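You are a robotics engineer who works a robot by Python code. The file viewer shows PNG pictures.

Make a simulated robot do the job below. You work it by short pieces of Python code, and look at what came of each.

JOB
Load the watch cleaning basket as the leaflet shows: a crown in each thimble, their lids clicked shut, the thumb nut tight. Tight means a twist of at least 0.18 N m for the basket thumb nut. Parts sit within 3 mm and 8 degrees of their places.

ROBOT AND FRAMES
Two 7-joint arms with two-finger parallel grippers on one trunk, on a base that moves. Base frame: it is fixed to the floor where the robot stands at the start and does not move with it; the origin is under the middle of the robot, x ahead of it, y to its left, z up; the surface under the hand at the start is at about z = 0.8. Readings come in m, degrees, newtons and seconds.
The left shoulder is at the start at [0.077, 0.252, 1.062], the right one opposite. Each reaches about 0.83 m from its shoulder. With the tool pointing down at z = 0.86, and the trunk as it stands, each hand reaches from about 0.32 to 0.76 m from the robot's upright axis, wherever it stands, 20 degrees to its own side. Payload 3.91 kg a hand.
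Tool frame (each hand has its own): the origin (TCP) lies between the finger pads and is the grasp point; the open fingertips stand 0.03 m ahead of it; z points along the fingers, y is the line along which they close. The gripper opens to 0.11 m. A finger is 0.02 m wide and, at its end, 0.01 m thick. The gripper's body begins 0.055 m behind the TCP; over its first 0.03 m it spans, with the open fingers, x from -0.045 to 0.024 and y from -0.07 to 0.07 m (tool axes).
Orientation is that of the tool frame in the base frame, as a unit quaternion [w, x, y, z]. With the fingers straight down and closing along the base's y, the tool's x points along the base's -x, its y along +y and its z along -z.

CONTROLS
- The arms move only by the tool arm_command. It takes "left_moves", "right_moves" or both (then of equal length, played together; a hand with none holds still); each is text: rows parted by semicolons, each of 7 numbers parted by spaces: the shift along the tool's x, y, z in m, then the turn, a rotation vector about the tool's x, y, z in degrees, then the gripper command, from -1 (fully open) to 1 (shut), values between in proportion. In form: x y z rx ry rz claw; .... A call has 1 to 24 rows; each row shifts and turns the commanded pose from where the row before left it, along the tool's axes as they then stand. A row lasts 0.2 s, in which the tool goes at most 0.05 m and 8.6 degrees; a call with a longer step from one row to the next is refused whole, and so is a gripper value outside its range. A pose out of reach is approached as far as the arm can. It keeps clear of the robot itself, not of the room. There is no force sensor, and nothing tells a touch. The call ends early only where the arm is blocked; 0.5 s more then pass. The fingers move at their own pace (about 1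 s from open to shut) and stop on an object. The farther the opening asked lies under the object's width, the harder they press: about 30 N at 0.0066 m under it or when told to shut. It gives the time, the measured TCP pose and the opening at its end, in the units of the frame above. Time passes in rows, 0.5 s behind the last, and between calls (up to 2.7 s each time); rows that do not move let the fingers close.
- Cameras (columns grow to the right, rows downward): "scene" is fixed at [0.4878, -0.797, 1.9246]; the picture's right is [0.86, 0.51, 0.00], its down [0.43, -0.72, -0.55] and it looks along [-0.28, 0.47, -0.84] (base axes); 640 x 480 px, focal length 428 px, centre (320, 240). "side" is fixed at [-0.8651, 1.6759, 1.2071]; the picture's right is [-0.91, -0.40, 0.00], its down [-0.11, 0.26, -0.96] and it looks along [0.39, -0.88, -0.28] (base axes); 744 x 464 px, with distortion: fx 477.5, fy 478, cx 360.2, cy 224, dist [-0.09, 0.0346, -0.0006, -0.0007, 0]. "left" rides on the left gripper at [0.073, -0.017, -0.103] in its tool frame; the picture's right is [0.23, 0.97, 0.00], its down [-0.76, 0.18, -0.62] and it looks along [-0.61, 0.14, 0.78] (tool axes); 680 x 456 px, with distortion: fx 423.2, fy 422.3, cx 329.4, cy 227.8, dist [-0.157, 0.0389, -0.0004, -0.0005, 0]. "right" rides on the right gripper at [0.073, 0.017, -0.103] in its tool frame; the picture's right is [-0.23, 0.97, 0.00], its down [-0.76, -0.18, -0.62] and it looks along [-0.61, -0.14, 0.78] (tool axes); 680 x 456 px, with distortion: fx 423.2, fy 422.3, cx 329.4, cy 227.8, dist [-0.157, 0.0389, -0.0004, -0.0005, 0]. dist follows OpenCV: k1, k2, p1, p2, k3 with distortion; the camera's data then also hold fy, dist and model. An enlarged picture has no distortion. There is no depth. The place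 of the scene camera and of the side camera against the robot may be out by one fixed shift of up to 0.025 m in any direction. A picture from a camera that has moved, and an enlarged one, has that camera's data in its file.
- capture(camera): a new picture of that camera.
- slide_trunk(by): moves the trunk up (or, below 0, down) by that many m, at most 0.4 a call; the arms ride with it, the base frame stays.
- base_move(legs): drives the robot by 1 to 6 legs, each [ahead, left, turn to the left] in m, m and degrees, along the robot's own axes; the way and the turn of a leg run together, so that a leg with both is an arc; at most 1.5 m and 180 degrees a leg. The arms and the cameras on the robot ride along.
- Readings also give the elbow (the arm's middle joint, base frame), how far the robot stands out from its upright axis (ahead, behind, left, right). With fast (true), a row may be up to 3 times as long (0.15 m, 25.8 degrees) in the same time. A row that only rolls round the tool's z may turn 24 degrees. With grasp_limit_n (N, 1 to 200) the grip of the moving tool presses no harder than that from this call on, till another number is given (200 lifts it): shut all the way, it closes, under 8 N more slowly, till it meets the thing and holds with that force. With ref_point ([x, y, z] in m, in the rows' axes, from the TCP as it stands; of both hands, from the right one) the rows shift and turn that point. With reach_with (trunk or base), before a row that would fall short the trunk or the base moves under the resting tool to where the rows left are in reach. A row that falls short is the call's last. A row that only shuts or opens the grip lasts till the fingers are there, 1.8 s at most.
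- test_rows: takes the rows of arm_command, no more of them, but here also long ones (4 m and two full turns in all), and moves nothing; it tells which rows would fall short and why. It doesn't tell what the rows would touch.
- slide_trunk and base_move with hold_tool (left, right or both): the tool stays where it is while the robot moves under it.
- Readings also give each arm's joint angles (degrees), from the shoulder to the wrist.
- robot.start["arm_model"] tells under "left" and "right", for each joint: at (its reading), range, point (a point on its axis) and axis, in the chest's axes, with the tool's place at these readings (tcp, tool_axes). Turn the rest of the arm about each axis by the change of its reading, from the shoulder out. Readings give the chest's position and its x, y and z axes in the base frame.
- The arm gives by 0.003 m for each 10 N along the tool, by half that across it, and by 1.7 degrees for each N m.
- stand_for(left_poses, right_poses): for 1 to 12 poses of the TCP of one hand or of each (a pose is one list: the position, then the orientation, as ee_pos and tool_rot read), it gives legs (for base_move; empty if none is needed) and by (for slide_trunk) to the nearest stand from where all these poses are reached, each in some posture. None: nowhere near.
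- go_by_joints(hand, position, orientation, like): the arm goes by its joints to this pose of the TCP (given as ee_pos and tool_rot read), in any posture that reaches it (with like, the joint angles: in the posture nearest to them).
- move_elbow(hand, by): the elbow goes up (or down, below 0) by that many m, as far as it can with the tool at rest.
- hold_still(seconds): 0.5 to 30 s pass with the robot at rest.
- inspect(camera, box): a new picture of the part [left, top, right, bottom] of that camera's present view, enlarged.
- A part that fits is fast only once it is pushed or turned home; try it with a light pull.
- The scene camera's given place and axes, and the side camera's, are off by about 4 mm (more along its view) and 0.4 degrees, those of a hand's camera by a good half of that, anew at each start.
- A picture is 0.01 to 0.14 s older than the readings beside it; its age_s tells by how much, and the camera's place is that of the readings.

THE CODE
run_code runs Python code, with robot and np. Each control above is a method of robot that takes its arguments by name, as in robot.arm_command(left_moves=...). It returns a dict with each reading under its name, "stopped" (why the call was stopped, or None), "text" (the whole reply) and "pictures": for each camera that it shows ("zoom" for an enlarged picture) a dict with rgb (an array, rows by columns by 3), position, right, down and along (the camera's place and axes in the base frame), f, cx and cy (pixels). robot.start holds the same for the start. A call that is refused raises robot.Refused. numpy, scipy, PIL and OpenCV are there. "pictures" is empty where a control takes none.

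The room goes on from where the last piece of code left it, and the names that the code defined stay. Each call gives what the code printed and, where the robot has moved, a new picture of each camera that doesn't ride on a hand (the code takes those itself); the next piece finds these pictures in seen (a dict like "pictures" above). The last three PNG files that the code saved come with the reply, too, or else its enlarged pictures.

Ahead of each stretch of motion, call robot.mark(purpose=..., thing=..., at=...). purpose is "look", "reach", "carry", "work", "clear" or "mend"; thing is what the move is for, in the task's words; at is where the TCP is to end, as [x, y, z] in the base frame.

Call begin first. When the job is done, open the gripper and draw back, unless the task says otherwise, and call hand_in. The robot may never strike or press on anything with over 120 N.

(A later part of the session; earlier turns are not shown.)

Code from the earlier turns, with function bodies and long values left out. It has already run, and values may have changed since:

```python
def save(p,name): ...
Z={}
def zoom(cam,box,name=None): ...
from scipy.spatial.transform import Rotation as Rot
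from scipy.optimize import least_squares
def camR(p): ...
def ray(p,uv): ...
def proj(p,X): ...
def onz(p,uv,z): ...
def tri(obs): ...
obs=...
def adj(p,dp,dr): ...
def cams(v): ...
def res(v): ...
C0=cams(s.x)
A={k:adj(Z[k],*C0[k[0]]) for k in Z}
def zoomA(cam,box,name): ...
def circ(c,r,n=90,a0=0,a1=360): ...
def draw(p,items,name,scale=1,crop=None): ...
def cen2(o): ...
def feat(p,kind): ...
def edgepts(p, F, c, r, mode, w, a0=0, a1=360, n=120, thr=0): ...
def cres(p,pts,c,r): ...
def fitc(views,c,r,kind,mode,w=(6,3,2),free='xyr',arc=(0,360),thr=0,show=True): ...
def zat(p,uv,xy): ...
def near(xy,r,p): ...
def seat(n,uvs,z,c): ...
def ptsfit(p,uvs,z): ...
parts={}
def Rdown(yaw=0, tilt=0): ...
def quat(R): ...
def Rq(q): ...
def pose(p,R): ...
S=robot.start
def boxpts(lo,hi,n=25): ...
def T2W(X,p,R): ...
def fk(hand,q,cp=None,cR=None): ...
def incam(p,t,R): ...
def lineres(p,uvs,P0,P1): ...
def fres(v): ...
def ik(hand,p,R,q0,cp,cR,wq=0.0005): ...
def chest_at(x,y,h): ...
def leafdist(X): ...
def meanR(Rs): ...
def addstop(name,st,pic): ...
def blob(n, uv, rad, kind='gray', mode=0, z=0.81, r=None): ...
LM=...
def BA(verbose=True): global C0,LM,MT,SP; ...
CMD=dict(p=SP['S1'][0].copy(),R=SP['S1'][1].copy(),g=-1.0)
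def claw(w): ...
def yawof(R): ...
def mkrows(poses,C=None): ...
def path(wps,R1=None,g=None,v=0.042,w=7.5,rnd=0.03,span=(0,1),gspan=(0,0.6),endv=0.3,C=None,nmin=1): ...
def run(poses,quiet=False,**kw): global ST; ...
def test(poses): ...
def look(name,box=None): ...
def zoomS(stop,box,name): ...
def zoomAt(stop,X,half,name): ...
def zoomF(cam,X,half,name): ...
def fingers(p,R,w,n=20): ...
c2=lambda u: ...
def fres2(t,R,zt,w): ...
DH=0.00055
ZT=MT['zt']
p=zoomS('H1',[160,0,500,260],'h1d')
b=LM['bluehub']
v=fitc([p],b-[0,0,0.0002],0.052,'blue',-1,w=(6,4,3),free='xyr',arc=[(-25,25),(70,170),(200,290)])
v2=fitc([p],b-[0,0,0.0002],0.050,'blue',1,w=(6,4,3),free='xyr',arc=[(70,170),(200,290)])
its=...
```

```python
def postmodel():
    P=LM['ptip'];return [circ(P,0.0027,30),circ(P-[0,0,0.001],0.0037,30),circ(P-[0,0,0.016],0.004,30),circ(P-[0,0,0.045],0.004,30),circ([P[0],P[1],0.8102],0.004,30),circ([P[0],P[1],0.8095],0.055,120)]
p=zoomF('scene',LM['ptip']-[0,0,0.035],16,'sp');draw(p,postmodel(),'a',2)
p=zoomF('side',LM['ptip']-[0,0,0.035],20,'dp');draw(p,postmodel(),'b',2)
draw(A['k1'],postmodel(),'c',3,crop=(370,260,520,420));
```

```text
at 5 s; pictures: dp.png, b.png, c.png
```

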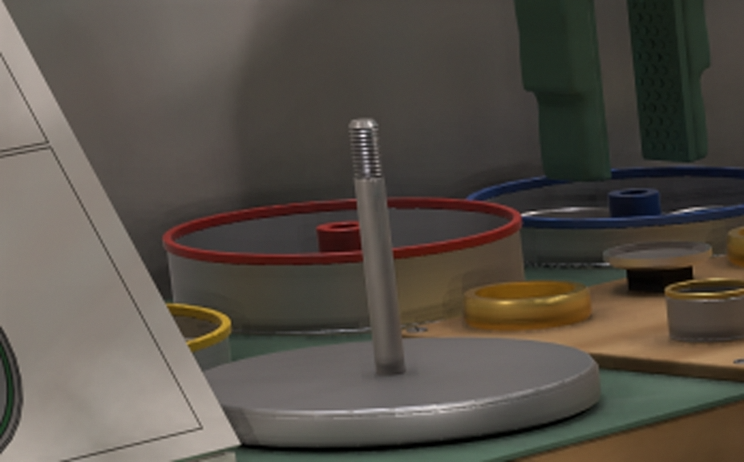

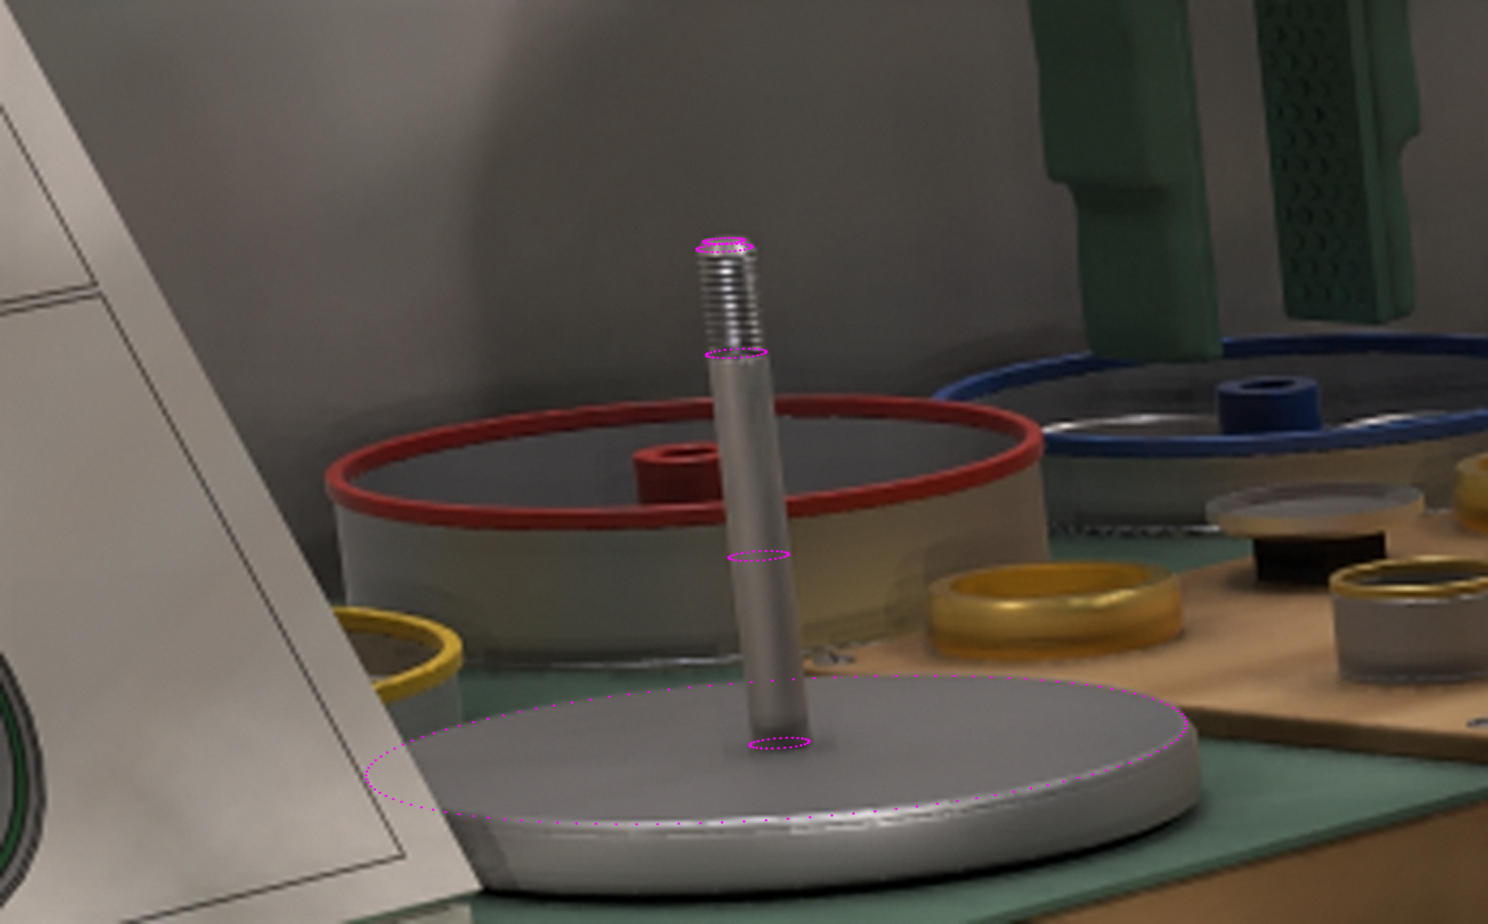

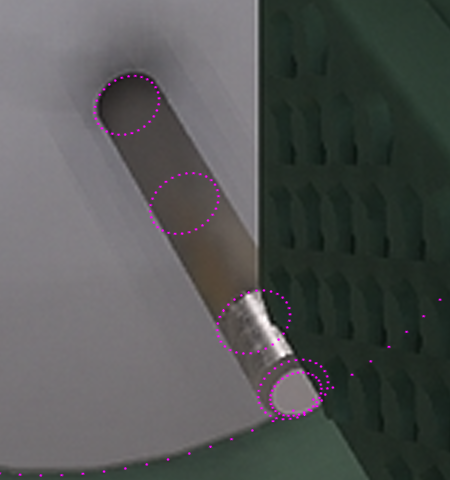

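```python
OFF=SP['H1'][0]-CMD['p'];b=LM['bluehub']
tg=np.array([b[0],b[1],0.8343])-OFF
pp=path([tg],v=0.012)
pp+=[(tg,CMD['R'],claw(0.008))]
run(pp);look('G1')
p=zoomS('G1',[160,0,500,300],'g1a')
```

```text
t 6.8 rows 5 cmd [743.6 -53.5 835. ] yaw 0.0 err [1.2 0.8 1.2] [-0.   -0.11  0.11] w 0.0141 q [116.9, 66.8, -89.5, 102.7, -93.1, 86.1, -115.4] elb [0.5879, -0.3171, 1.0488] stop None
G1 picpose-cmd [-0.8 -0.3 -0.4] [ 0.04 -0.19  0.16]
at 7 s; pictures: scene, side, G1.png, g1a.png
```

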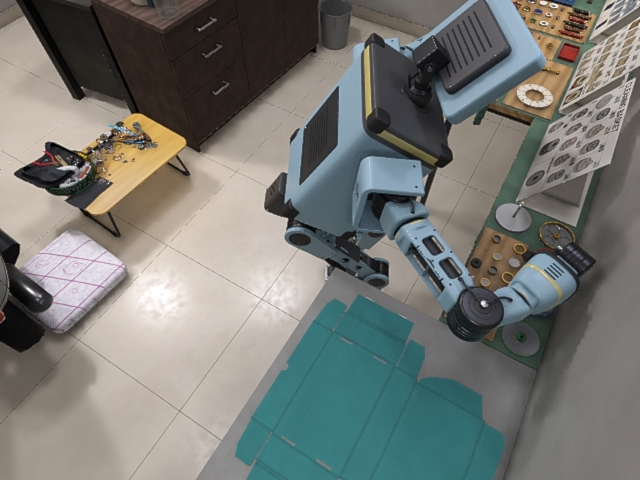

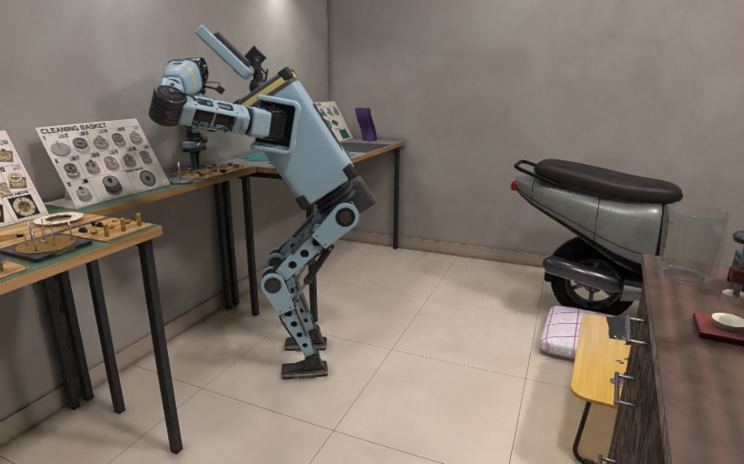

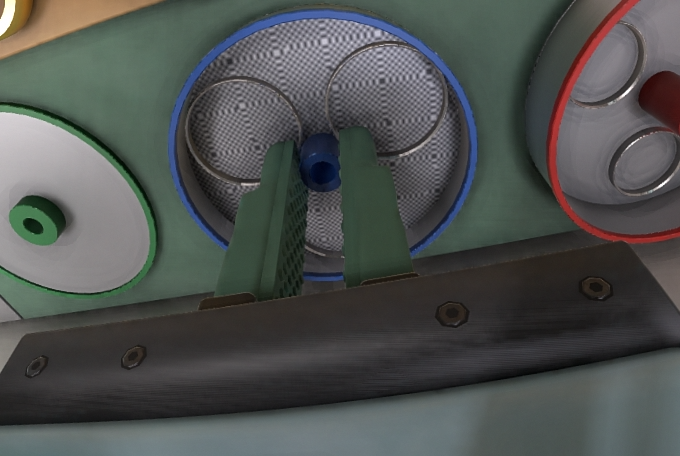

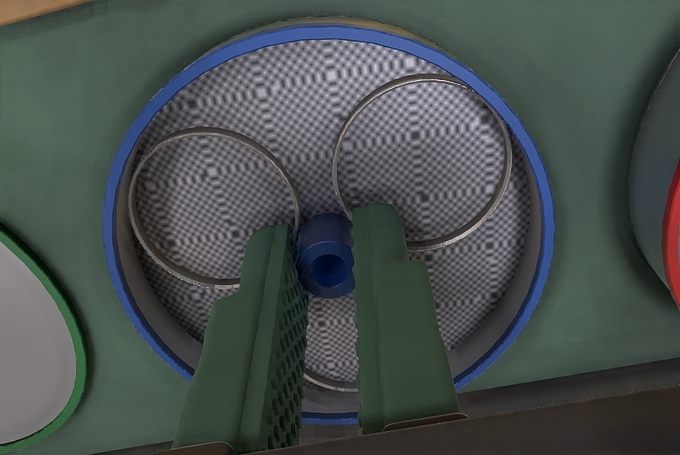

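```python
RD=Rdown(0)
def TV(n): return incam(Z[n],RD@MT['t'],RD@MT['R'])   # view in the level tool frame: x ahead, y left, z up, origin TCP
def fitrig(views,c,circles,free='xyz',w=(8,4,2.5),show=True,tilt0=(0,0)):
    # circles: (dx,dy,dz,r,kind,mode,arcs); free of x y z a b (tilts, deg) s (yaw)
    views=views if isinstance(views,list) else [views]
    v=np.r_[c,np.radians(tilt0),0.0].astype(float);idx=['xyzabs'.index(k) for k in free];FF={}
    def cam(p,u):
        Rm=Rot.from_rotvec([u[3],u[4],0]).as_matrix()@Rot.from_euler('z',u[5]).as_matrix()
        return incam(p,Rm.T@(np.array(p['position'])-u[:3]),Rm.T@camR(p))
    for ww in w:
        E=[]
        for j,p in enumerate(views):
            q=cam(p,v)
            for (dx,dy,dz,r,kind,mode,arcs,*th) in circles:
                if (j,kind) not in FF: FF[j,kind]=feat(p,kind)
                e=np.vstack([edgepts(q,FF[j,kind],np.array([dx,dy,dz]),r,mode,ww,*a,n=max(12,int((a[1]-a[0])/3)),thr=th[0] if th else 0.5) for a in arcs])
                if len(e)>1: E.append((j,e,np.array([dx,dy,dz]),r))
        def f(x):
            u=v.copy();u[idx]=x;qs=[cam(p,u) for p in views]
            return np.concatenate([cres(qs[j],e,c_,r) for j,e,c_,r in E])
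        s=least_squares(f,v[idx],loss='cauchy',f_scale=0.5,x_scale=1e-4);v[idx]=s.x
    if show: print('   rig',np.round(v[:3]*1000,2),'tilt/yaw',np.round(np.degrees(v[3:]),2),'n',len(s.fun),'med %.2f'%np.median(np.abs(s.fun)))
    return v
def traym(kind,seatR=None,seatz=None,a0=0.5):
    m=[(0,0,-0.0002,0.05197,kind,-1,[(-8,8),(65,140),(215,300)],3),(0,0,-0.0002,0.0495,kind,1,[(70,290)],3)]
    return m
hb=fitrig(TV('g1a'),[0,0,-0.0205],traym('blue'),'xyz')
hb5=fitrig(TV('g1a'),hb[:3],traym('blue'),'xyzab')
```

```text
rig [  0.08  -0.03 -20.88] tilt/yaw [0. 0. 0.] n 126 med 0.24
   rig [  0.07  -0.03 -20.84] tilt/yaw [0.09 0.22 0.  ] n 126 med 0.24
at 7 s; pictures: none, as the robot has not moved
```

```python
PT=LM['ptip'].copy()
robot.mark(purpose='carry',thing='blue tray',at=[PT[0],PT[1],0.846])
tg=np.array([PT[0],PT[1],0.9228])-OFF
pp=path([np.r_[CMD['p'][:2],0.935],tg+[0,0,0.012],tg],Rdown(30),rnd=[0.07,0.02],span=(0.15,0.85))
test(pp);run(pp);look('H2')
p=zoomF('side',PT+[0,0,0.0],24,'dh2')
```

```text
every row is in reach
t 9.8 rows 12 cmd [606.2 197.  923.5] yaw 30.0 err [ 2.2  3.  -1.8] [-0.06  0.22 -0.34] w 0.0141 q [125.1, 28.9, -84.8, 101.0, -86.1, 95.9, -108.8] elb [0.6397, -0.108, 1.0764] stop None
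H2 picpose-cmd [ 2.8  0.9 -1.3] [ 0.06  0.21 -0.11]
at 10 s; pictures: scene, side, H2.png, dh2.png
```

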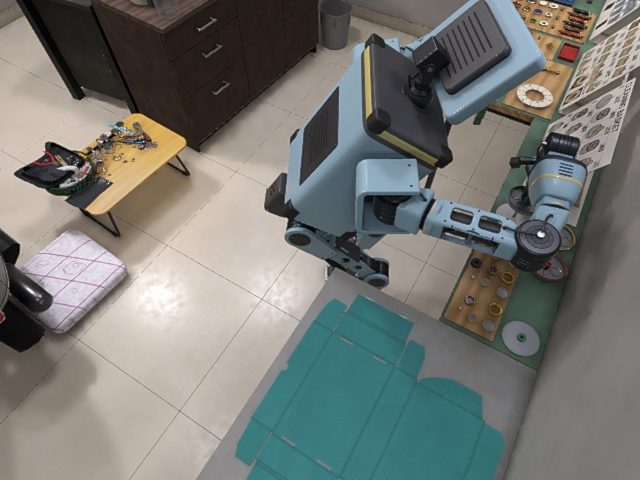

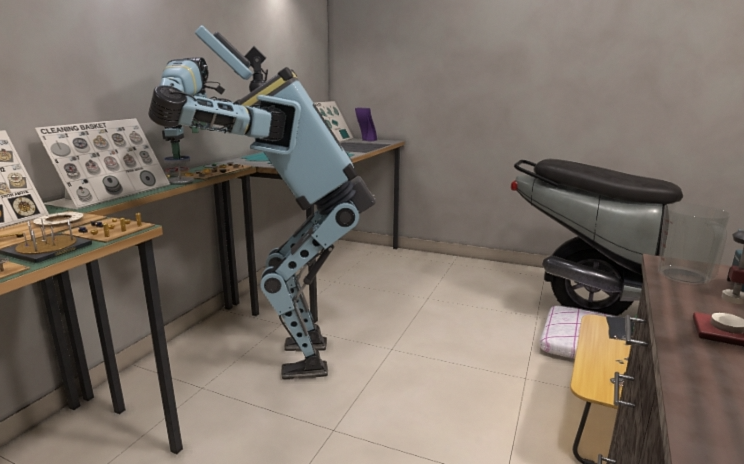

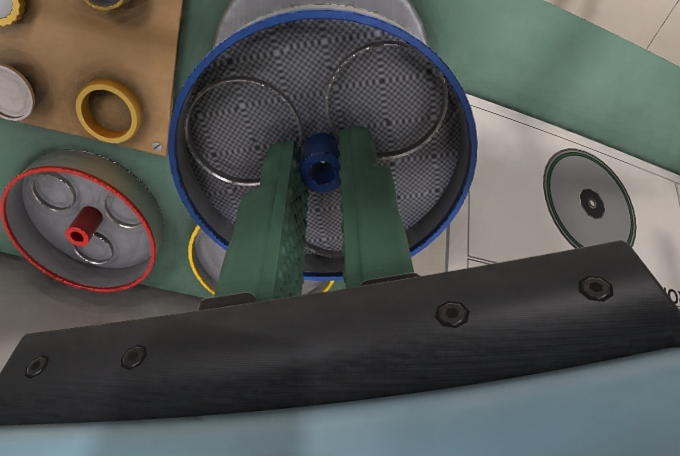

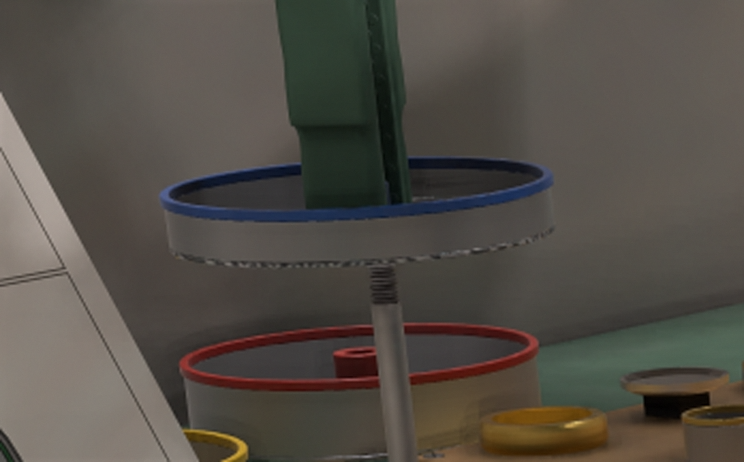

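```python
p=zoomF('scene',PT+[0,0,0.0],28,'sh2')
zoomS('H2',[160,0,500,300],'h2a');hb=fitrig(TV('h2a'),hb[:3],traym('blue'),'xyzab',w=(4,2.5))
zoomS('H2',[0,60,220,290],'h2b');zoomS('H2',[190,0,450,80],'h2c')
```

```text
rig [  0.11  -0.08 -21.05] tilt/yaw [0.1  0.24 0.  ] n 130 med 0.25
at 10 s; pictures: h2a.png, h2b.png, h2c.png
```

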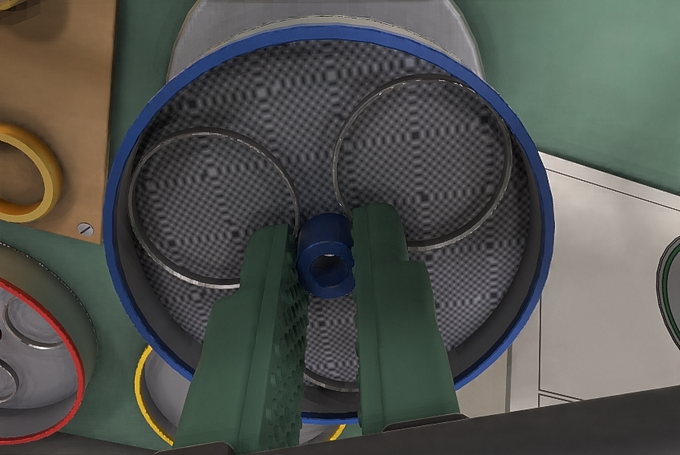

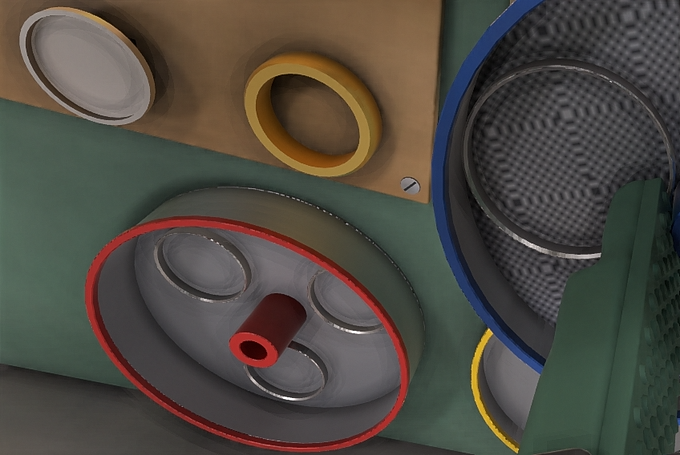

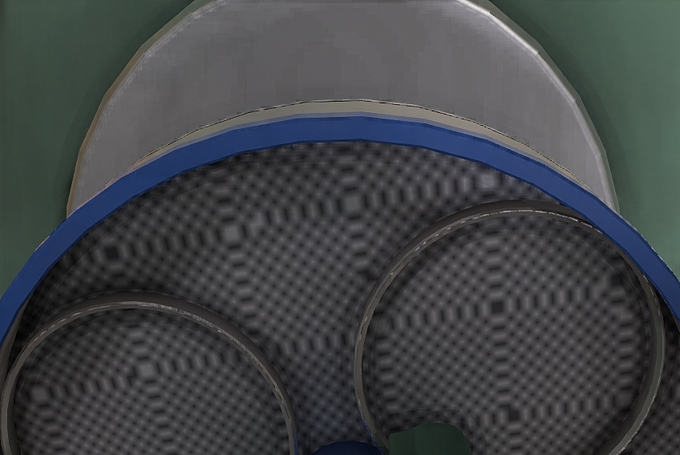

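```python
def addobs(k,nm,rad,kind,mode,w=(14,5,3)):
    p=A[nm];v=fitc([p],LM[k],rad,kind,mode,w=w,free='xy',show=False);print(k,nm,np.round((v[:3]-LM[k])*1000,2));obs[k].append((nm,tuple(proj(p,v[:3])[0])))
addobs('redhub','h2b',0.0045,'gray',1,w=(7,4,3));addobs('scrD','h2b',0.003,'sat',1,w=(6,4,3))
BA(False);print('H2',SP['H2'][0]*1000,np.degrees(Rot.from_matrix(SP['H2'][1]@CMD['R'].T).as_rotvec()),'post',LM['ptip']*1000)
c=SP['H2'][0]+SP['H2'][1]@RD.T@hb[:3];print('hub by hand cam',c*1000)
v=fitc([A['sh2'],A['dh2']],c-[0,0,0.0012],0.0509,'blue','r',w=(8,5,4),free='xyz',thr=12)
v0=fitc([A['s4'],A['d5']],LM['bluehub']-[0,0,0.0012],0.0509,'blue','r',w=(6,4,4),free='xyz',thr=15);print('bias of that fit on the bench',(v0[:3]-LM['bluehub'])*1000)
draw(A['sh2'],[circ(v,v[3])]+postmodel(),'a',2);draw(A['dh2'],[circ(v,v[3])]+postmodel(),'b',2);draw(A['h2c'],postmodel()+[circ([PT[0],PT[1],0.809],0.056,200)],'c',2);
```

```text
redhub h2b [-0.55 -1.07  0.  ]
scrD h2b [-0.55 -0.45  0.  ]
H2 [608.9281 199.2066 921.9214] [ 0.0094  0.21   -0.1714] post [606.6641 196.1223 882.3524]
hub by hand cam [608.9879 199.1985 900.8738]
   fit [609.62 198.47 899.27  50.9 ] n 150 med 0.72
   fit [743.8  -54.8  812.61  50.9 ] n 224 med 0.26
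bias of that fit on the bench [-0.2615 -0.5361 -1.384 ]
at 10 s; pictures: a.png, b.png, c.png
```

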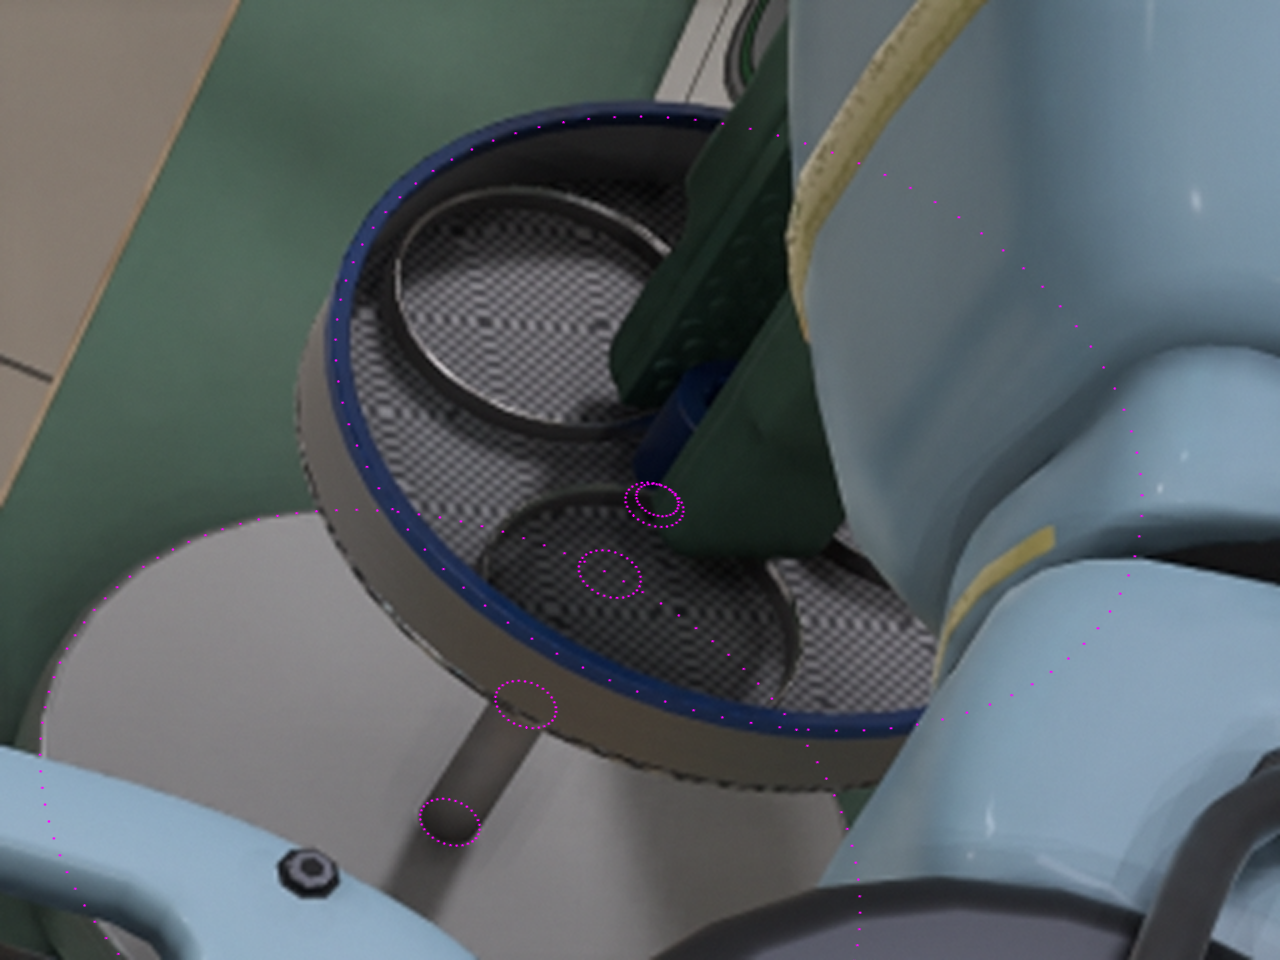

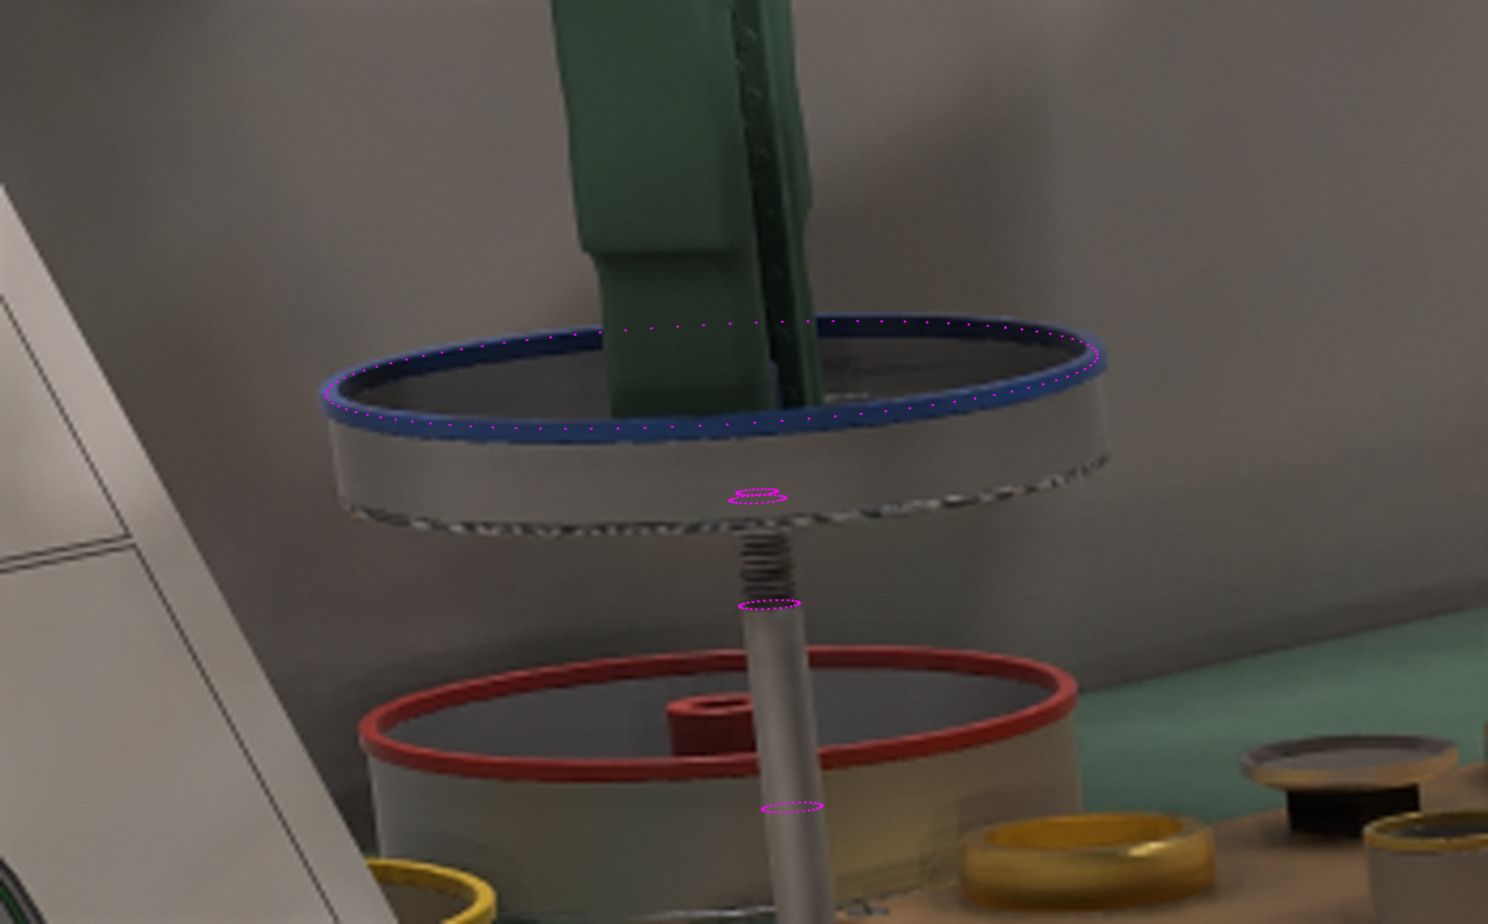

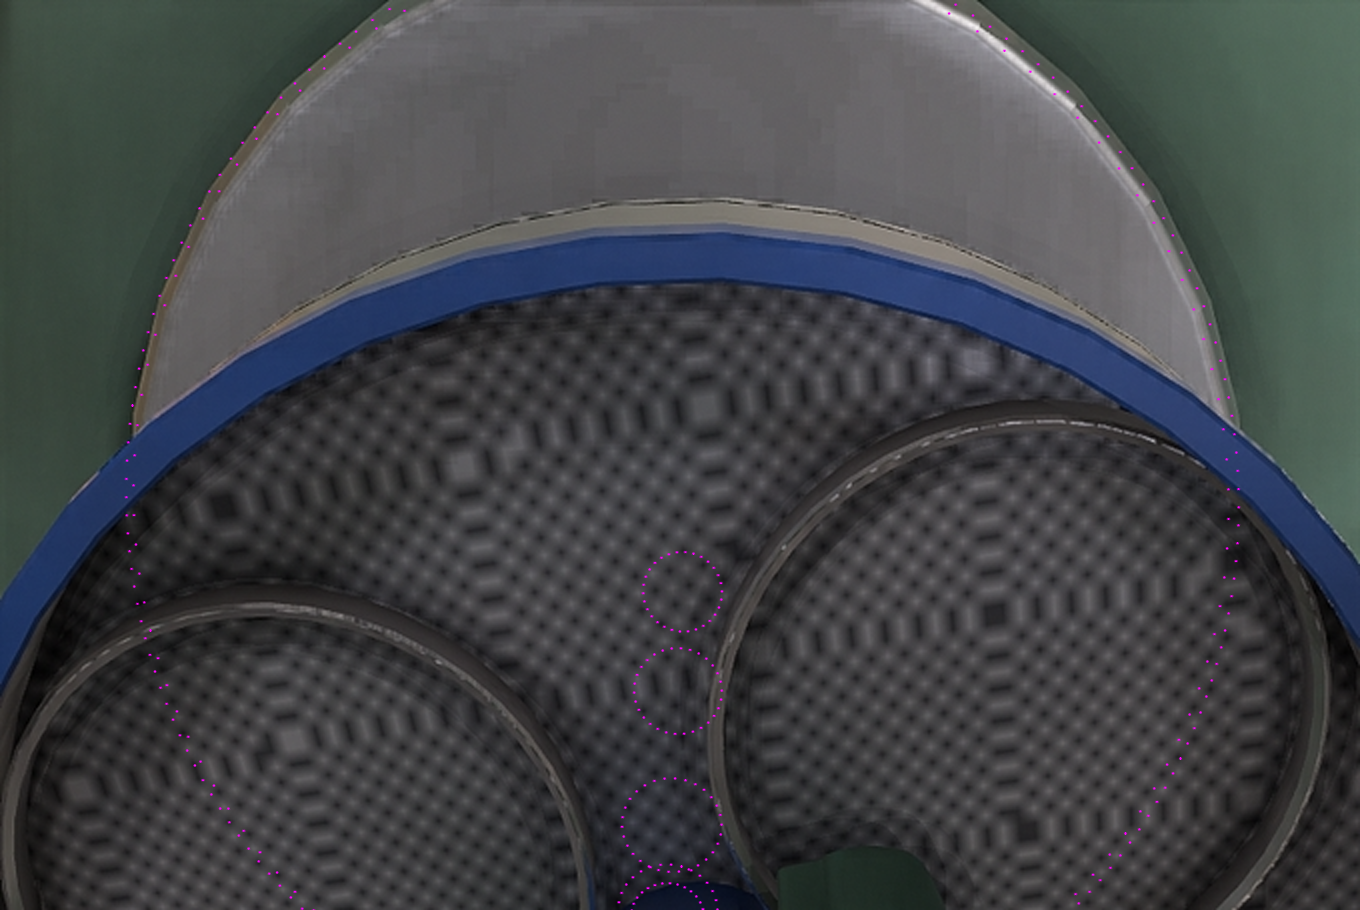

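```python
t1=CMD['p']+[-0.0029,-0.0029,-0.001]
pp=[(t1,CMD['R'],CMD['g']),(t1+[0,0,-0.001],CMD['R'],CMD['g']),(t1+[0,0,-0.004],CMD['R'],CMD['g']),(t1+[0,0,-0.007],CMD['R'],CMD['g'])]
run(pp);look('H3')
zoomS('H3',[160,0,500,300],'h3a');hb3=fitrig(TV('h3a'),hb[:3],traym('blue'),'xyzab',w=(4,2.5))
p=zoomF('scene',PT+[0,0,0.0],28,'sh3');p=zoomF('side',PT+[0,0,0.0],24,'dh3')
v=fitc([A['sh3'],A['dh3']],v[:3]+[-0.0029,-0.0029,-0.008],0.0509,'blue','r',w=(8,5,4),free='xyz',thr=12)
draw(A['dh3'],[circ(v,v[3])]+postmodel(),'b',2);zoomS('H3',[260,125,380,205],'h3b');
```

```text
t 11.0 rows 4 cmd [603.3 194.1 915.5] yaw 30.0 err [ 2.3  2.6 -1.2] [ 0.11  0.03 -0.09] w 0.0141 q [124.7, 29.6, -86.0, 102.5, -86.7, 94.6, -108.1] elb [0.64, -0.1112, 1.0785] stop None
H3 picpose-cmd [ 1.6  1.5 -1.4] [ 0.17  0.04 -0.12]
   rig [  0.12  -0.08 -21.  ] tilt/yaw [0.08 0.31 0.  ] n 130 med 0.25
   fit [606.32 195.17 892.21  50.9 ] n 154 med 0.55
at 11 s; pictures: scene, side, dh3.png, b.png, h3b.png
```

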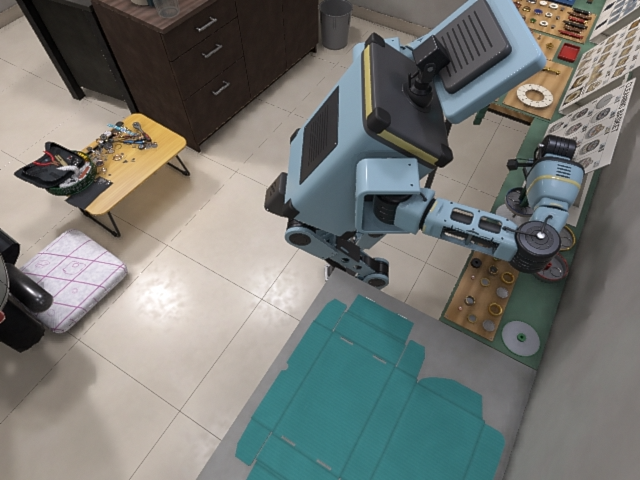

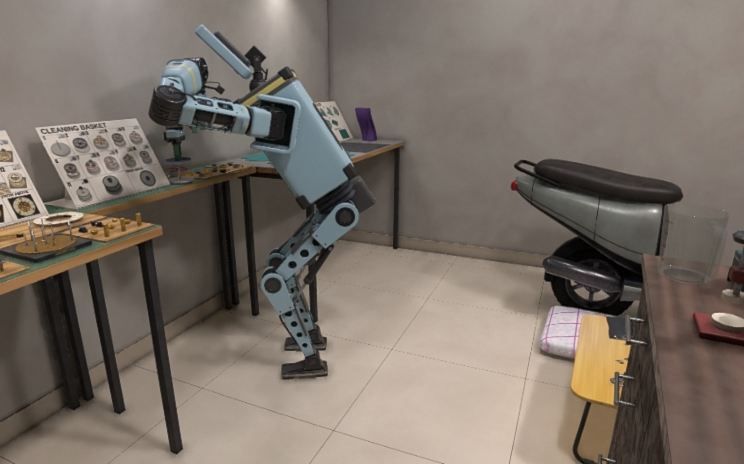

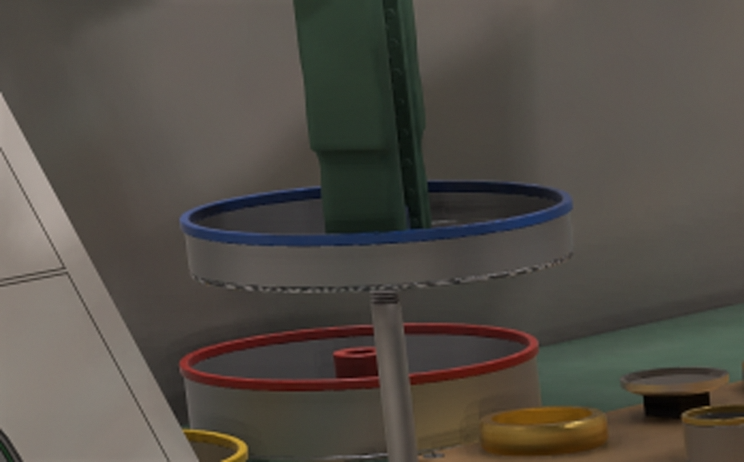

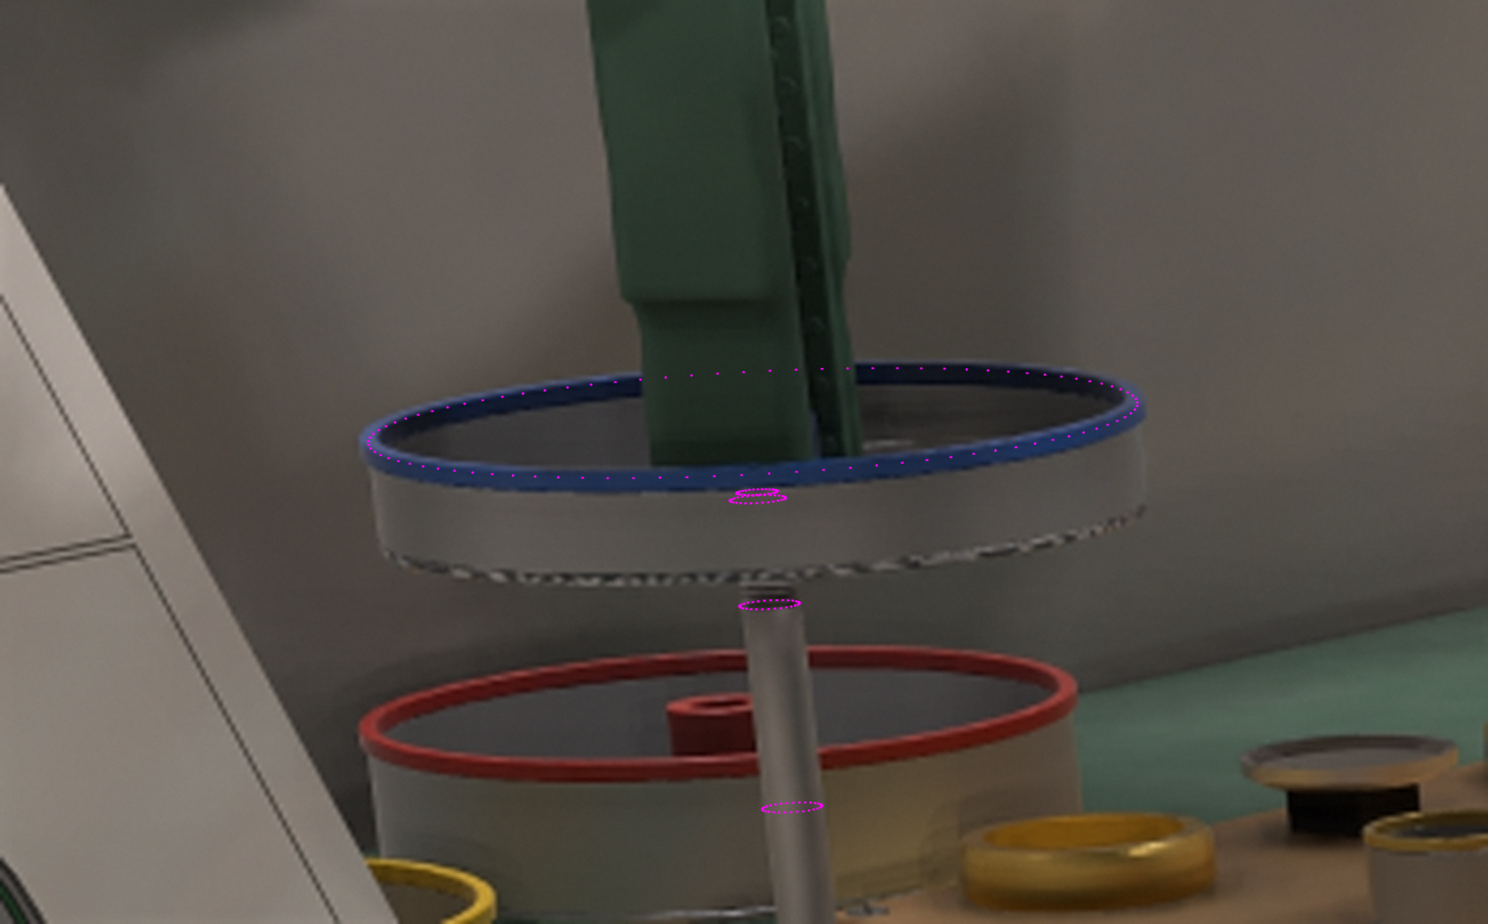

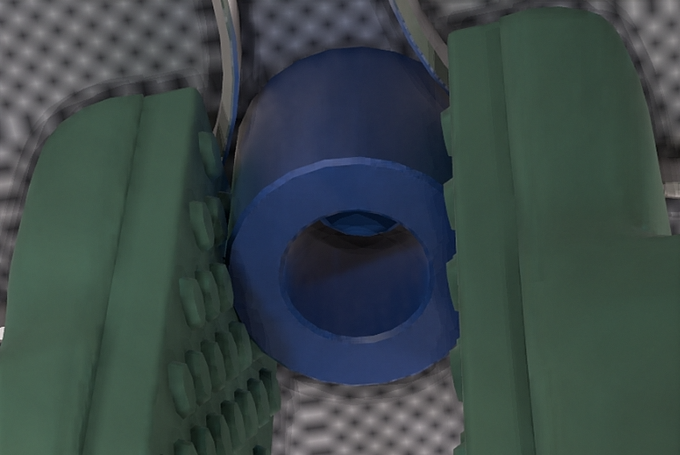

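```python
p0=CMD['p'].copy()
pp=[(p0+[0,0,-d/1000],CMD['R'],CMD['g']) for d in (4,9,14,22,34,46,56,63,66.5,68)]
run(pp);look('H4')
zoomS('H4',[160,0,500,300],'h4a');hb4=fitrig(TV('h4a'),hb[:3],traym('blue'),'xyzab',w=(4,2.5))
p=zoomF('side',PT+[0,0,-0.04],24,'dh4')
v=fitc([A['dh4']],v[:3]+[0,0,-0.068],0.0509,'blue','r',w=(8,5,4),free='xz',thr=12)
draw(A['dh4'],[circ(v,v[3])]+postmodel(),'b',2);
```

```text
t 13.3 rows 10 cmd [603.3 194.1 847.5] yaw 30.0 err [2.1 1.8 1.3] [ 0.06 -0.22 -0.34] w 0.0141 q [118.5, 29.7, -89.5, 103.0, -93.7, 89.4, -107.8] elb [0.6391, -0.112, 1.0424] stop None
H4 picpose-cmd [2.4 3.4 0.9] [ 0.15 -0.24 -0.28]
   rig [  0.1   -0.03 -20.87] tilt/yaw [0.02 0.29 0.  ] n 130 med 0.23
   fit [606.38 195.17 825.85  50.9 ] n 106 med 0.49
at 13 s; pictures: scene, side, h4a.png, dh4.png, b.png
```

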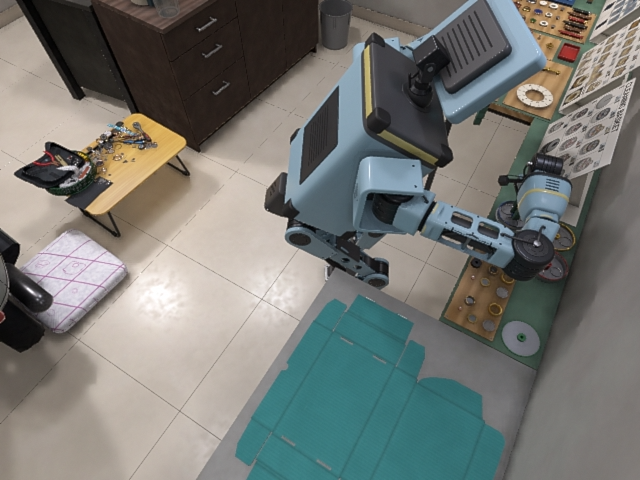

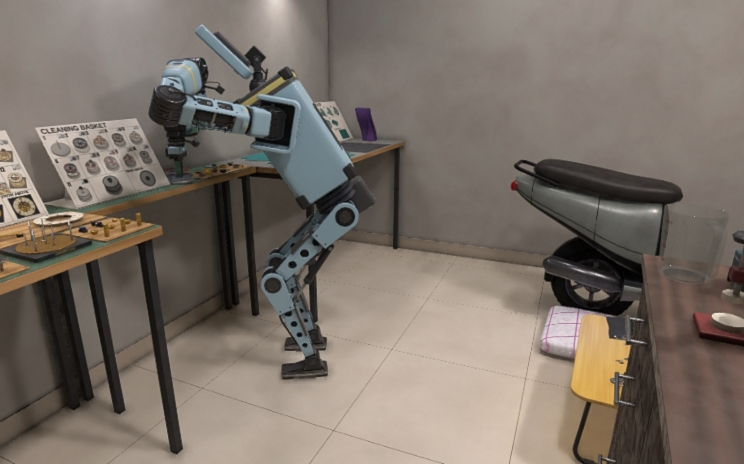

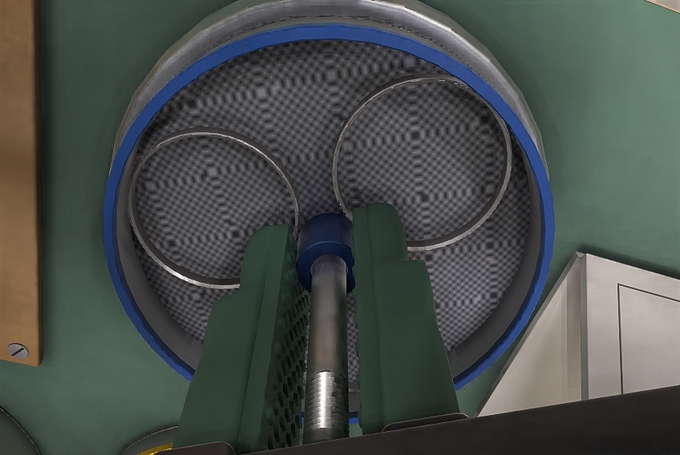

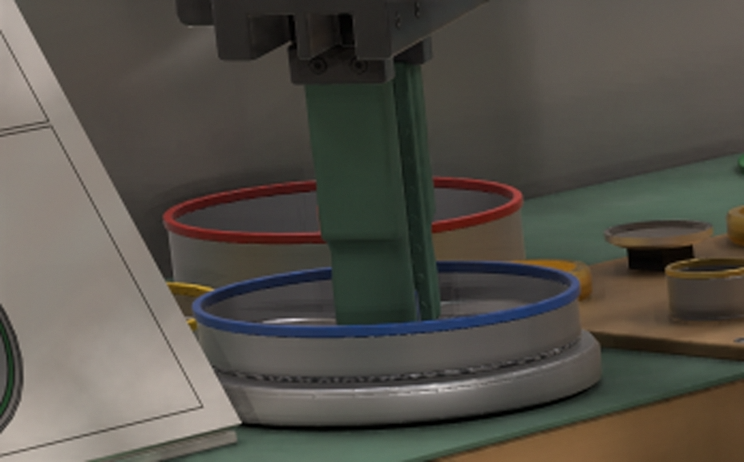

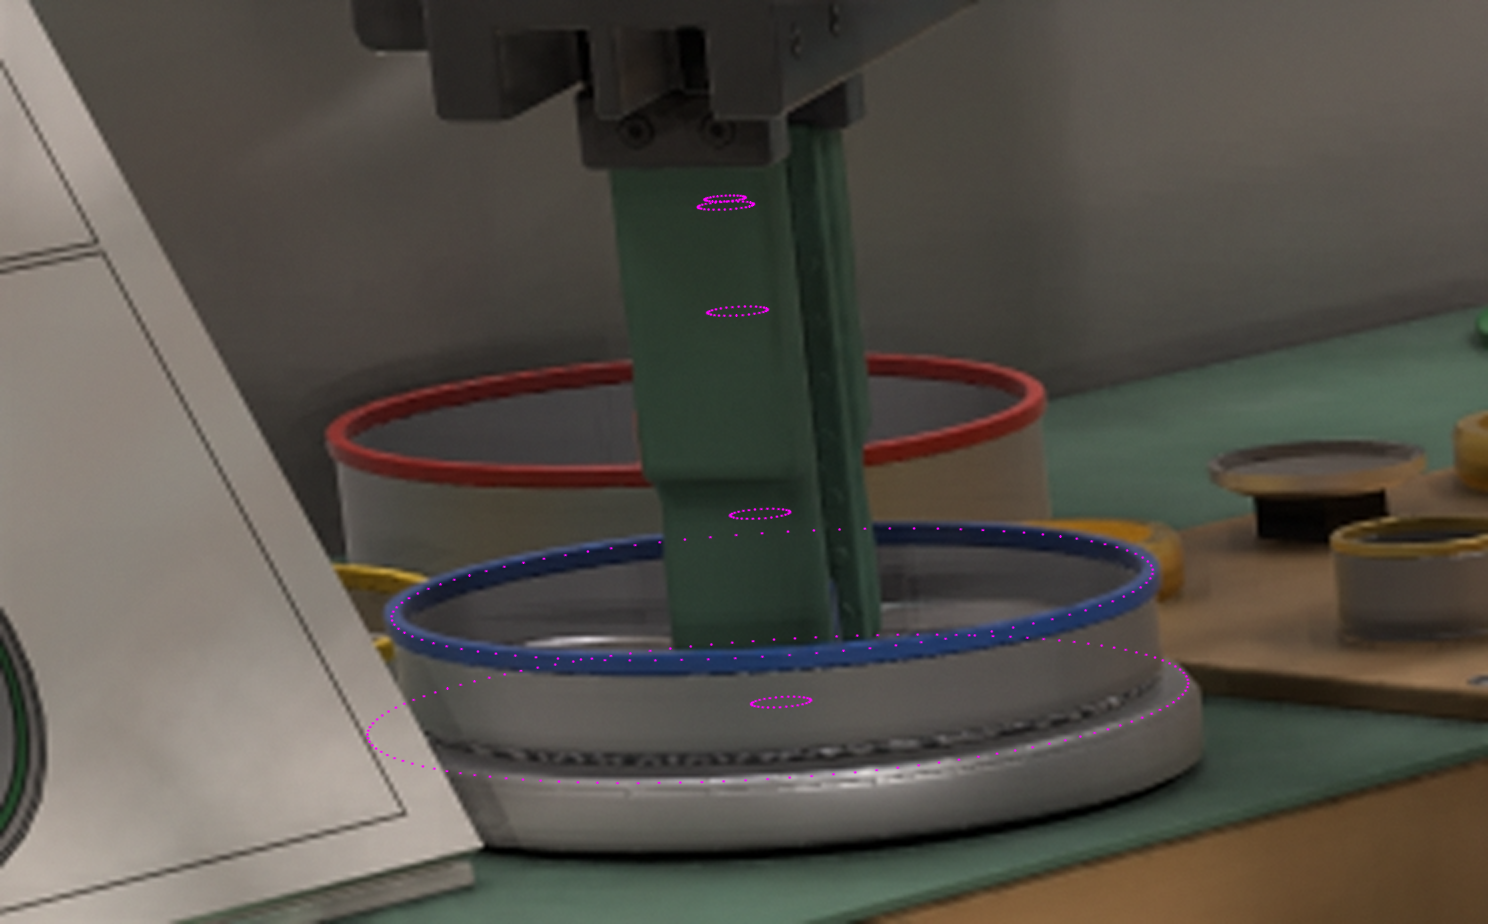

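```python
b=LM['bluehub'];p=A['h1a']
for z in (0.7990,0.7995,0.8000,0.8005): print(z,np.round(proj(p,circ([b[0],b[1],z],0.008,360))[:,1].min()*2+0.5,1),end='; ')
print('top',np.round(proj(p,circ(b,0.008,360))[:,1].min()*2+0.5,1))
dz=0.0011
for k,n,uv,z in [('ring1','s9',(597,70),.8103),('ring2','s9',(503,301),.8103),('ring3','s3',(308.5,185),.8103),
  ('dish1','s9',(555.5,179),.813),('dish2','s9',(458.5,420),.813),('dish3','s3',(277,268),.813),
  ('th1','s2',(345.5,138),.816),('th2','s9',(389,237),.816),('th3','s3',(181,135),.816),
  ('lid1','s9',(419,131),.8089),('lid2','s9',(321.5,335),.8089),('lid3','s3',(192,230),.8089),
  ('cr1','s9',(336,62),.8112),('cr2','s9',(226,293),.8112),('cr3','s3',(132.5,177.5),.8112),('nut','s9',(253,177),.8158)]:
    parts[k]=onz(A[n],uv,z+dz)
print('ring1');v=fitc([A['k1'],A['k2'],A['h2b'],A['s9']],parts['ring1'],0.0145,'gray',0,w=(4,3,2),free='xyzr');parts['ring1']=v[:3]
print('ring1 outer');fitc([A['k1'],A['k2'],A['h2b']],parts['ring1'],0.0174,'gray',0,w=(2.5,2),free='xyzr')
print('ring2');v=fitc([A['k3'],A['s9']],parts['ring2'],0.0145,'gray',0,w=(4,3,2),free='xyzr');parts['ring2']=v[:3]
print('ring3');v=fitc([A['k3'],A['r4'],A['s3']],parts['ring3'],0.0145,'gray',0,w=(4,3,2),free='xyzr');parts['ring3']=v[:3]
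for k in parts: print(k,np.round(parts[k]*1000,1))
```

```text
0.799 172.6; 0.7995 176.4; 0.8 180.2; 0.8005 184.1; top 295.1
ring1
   fit [657.2   88.11 812.1   14.45] n 453 med 0.24
ring1 outer
   fit [657.19  88.11 812.07  17.42] n 333 med 0.01
ring2
   fit [656.99 -26.   812.25  14.42] n 240 med 0.02
ring3
   fit [ 656.87 -140.16  812.19   14.44] n 360 med 0.23
ring1 [657.2  88.1 812.1]
ring2 [657.  -26.  812.3]
ring3 [ 656.9 -140.2  812.2]
dish1 [657.4  31.3 814.1]
dish2 [657.2 -82.4 814.1]
dish3 [ 657.1 -196.2  814.1]
th1 [586.7  86.5 817.1]
th2 [612.3 -25.6 817.1]
th3 [ 587.  -150.6  817.1]
lid1 [608.3  28.8 810. ]
lid2 [605.2 -71.8 810. ]
lid3 [ 611.9 -196.3  810. ]
cr1 [571.7  40.6 812.3]
cr2 [569.8 -74.5 812.3]
cr3 [ 573.7 -185.1  812.3]
nut [561.5 -26.5 816.9]
at 13 s; pictures: none, as the robot has not moved
```

```python
def fwd(psi): return np.array([np.cos(np.radians(psi)),np.sin(np.radians(psi)),0])
OFFS=[(np.array([.744,-.054,.84]),np.array([.0007,-.0006,-.0004])),(np.array([.606,.196,.85]),np.array([.0028,.002,.001]))]
def offat(p):
    w=np.array([1/(np.linalg.norm((q-p)[:2])**2+0.02**2)**1.5 for q,o in OFFS]);return (w[:,None]*np.array([o for q,o in OFFS])).sum(0)/w.sum()
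p0=CMD['p']+[0,0,-0.0023]
run([(p0,CMD['R'],CMD['g']),(p0,CMD['R'],CMD['g']),(p0,CMD['R'],claw(0.028))])
zoomF('side',PT+[0,0,-0.04],24,'dh5');fitc([A['dh5']],[0.6064,0.19517,0.824],0.0509,'blue','r',w=(8,5,4),free='xz',thr=12)
psi=-30;tg=parts['ring1']*[1,1,0]-0.0045*fwd(psi)+[0,0,0.85]
robot.mark(purpose='reach',thing='gold ring 1',at=list(tg-[0,0,0.015]))
tc=tg-offat(tg)
pp=path([np.r_[CMD['p'][:2],0.935],np.r_[tc[:2],0.925],tc],Rdown(psi),claw(0.05),rnd=[0.018,0.05],span=(0.15,0.9),gspan=(0.3,0.8))
run(pp);look('H5');
```

```text
t 14.2 rows 3 cmd [603.3 194.1 845.2] yaw 30.0 err [0.  1.6 2.5] [-0.03  0.11 -0.34] w 0.0278 q [118.3, 29.6, -89.5, 102.9, -93.5, 89.4, -107.8] elb [0.6365, -0.1137, 1.0416] stop None
   fit [606.57 195.17 824.78  50.9 ] n 107 med 0.48
t 17.6 rows 14 cmd [651.   89.  849.3] yaw -30.0 err [ 1.7  1.9 -0.5] [-0.05  0.25 -0.02] w 0.0498 q [118.5, 47.9, -89.8, 110.4, -93.0, 88.5, -58.9] elb [0.6299, -0.218, 1.0474] stop None
H5 picpose-cmd [ 1.2  2.5 -1.2] [0.04 0.1  0.13]
at 18 s; pictures: scene, side, dh5.png, H5.png
```

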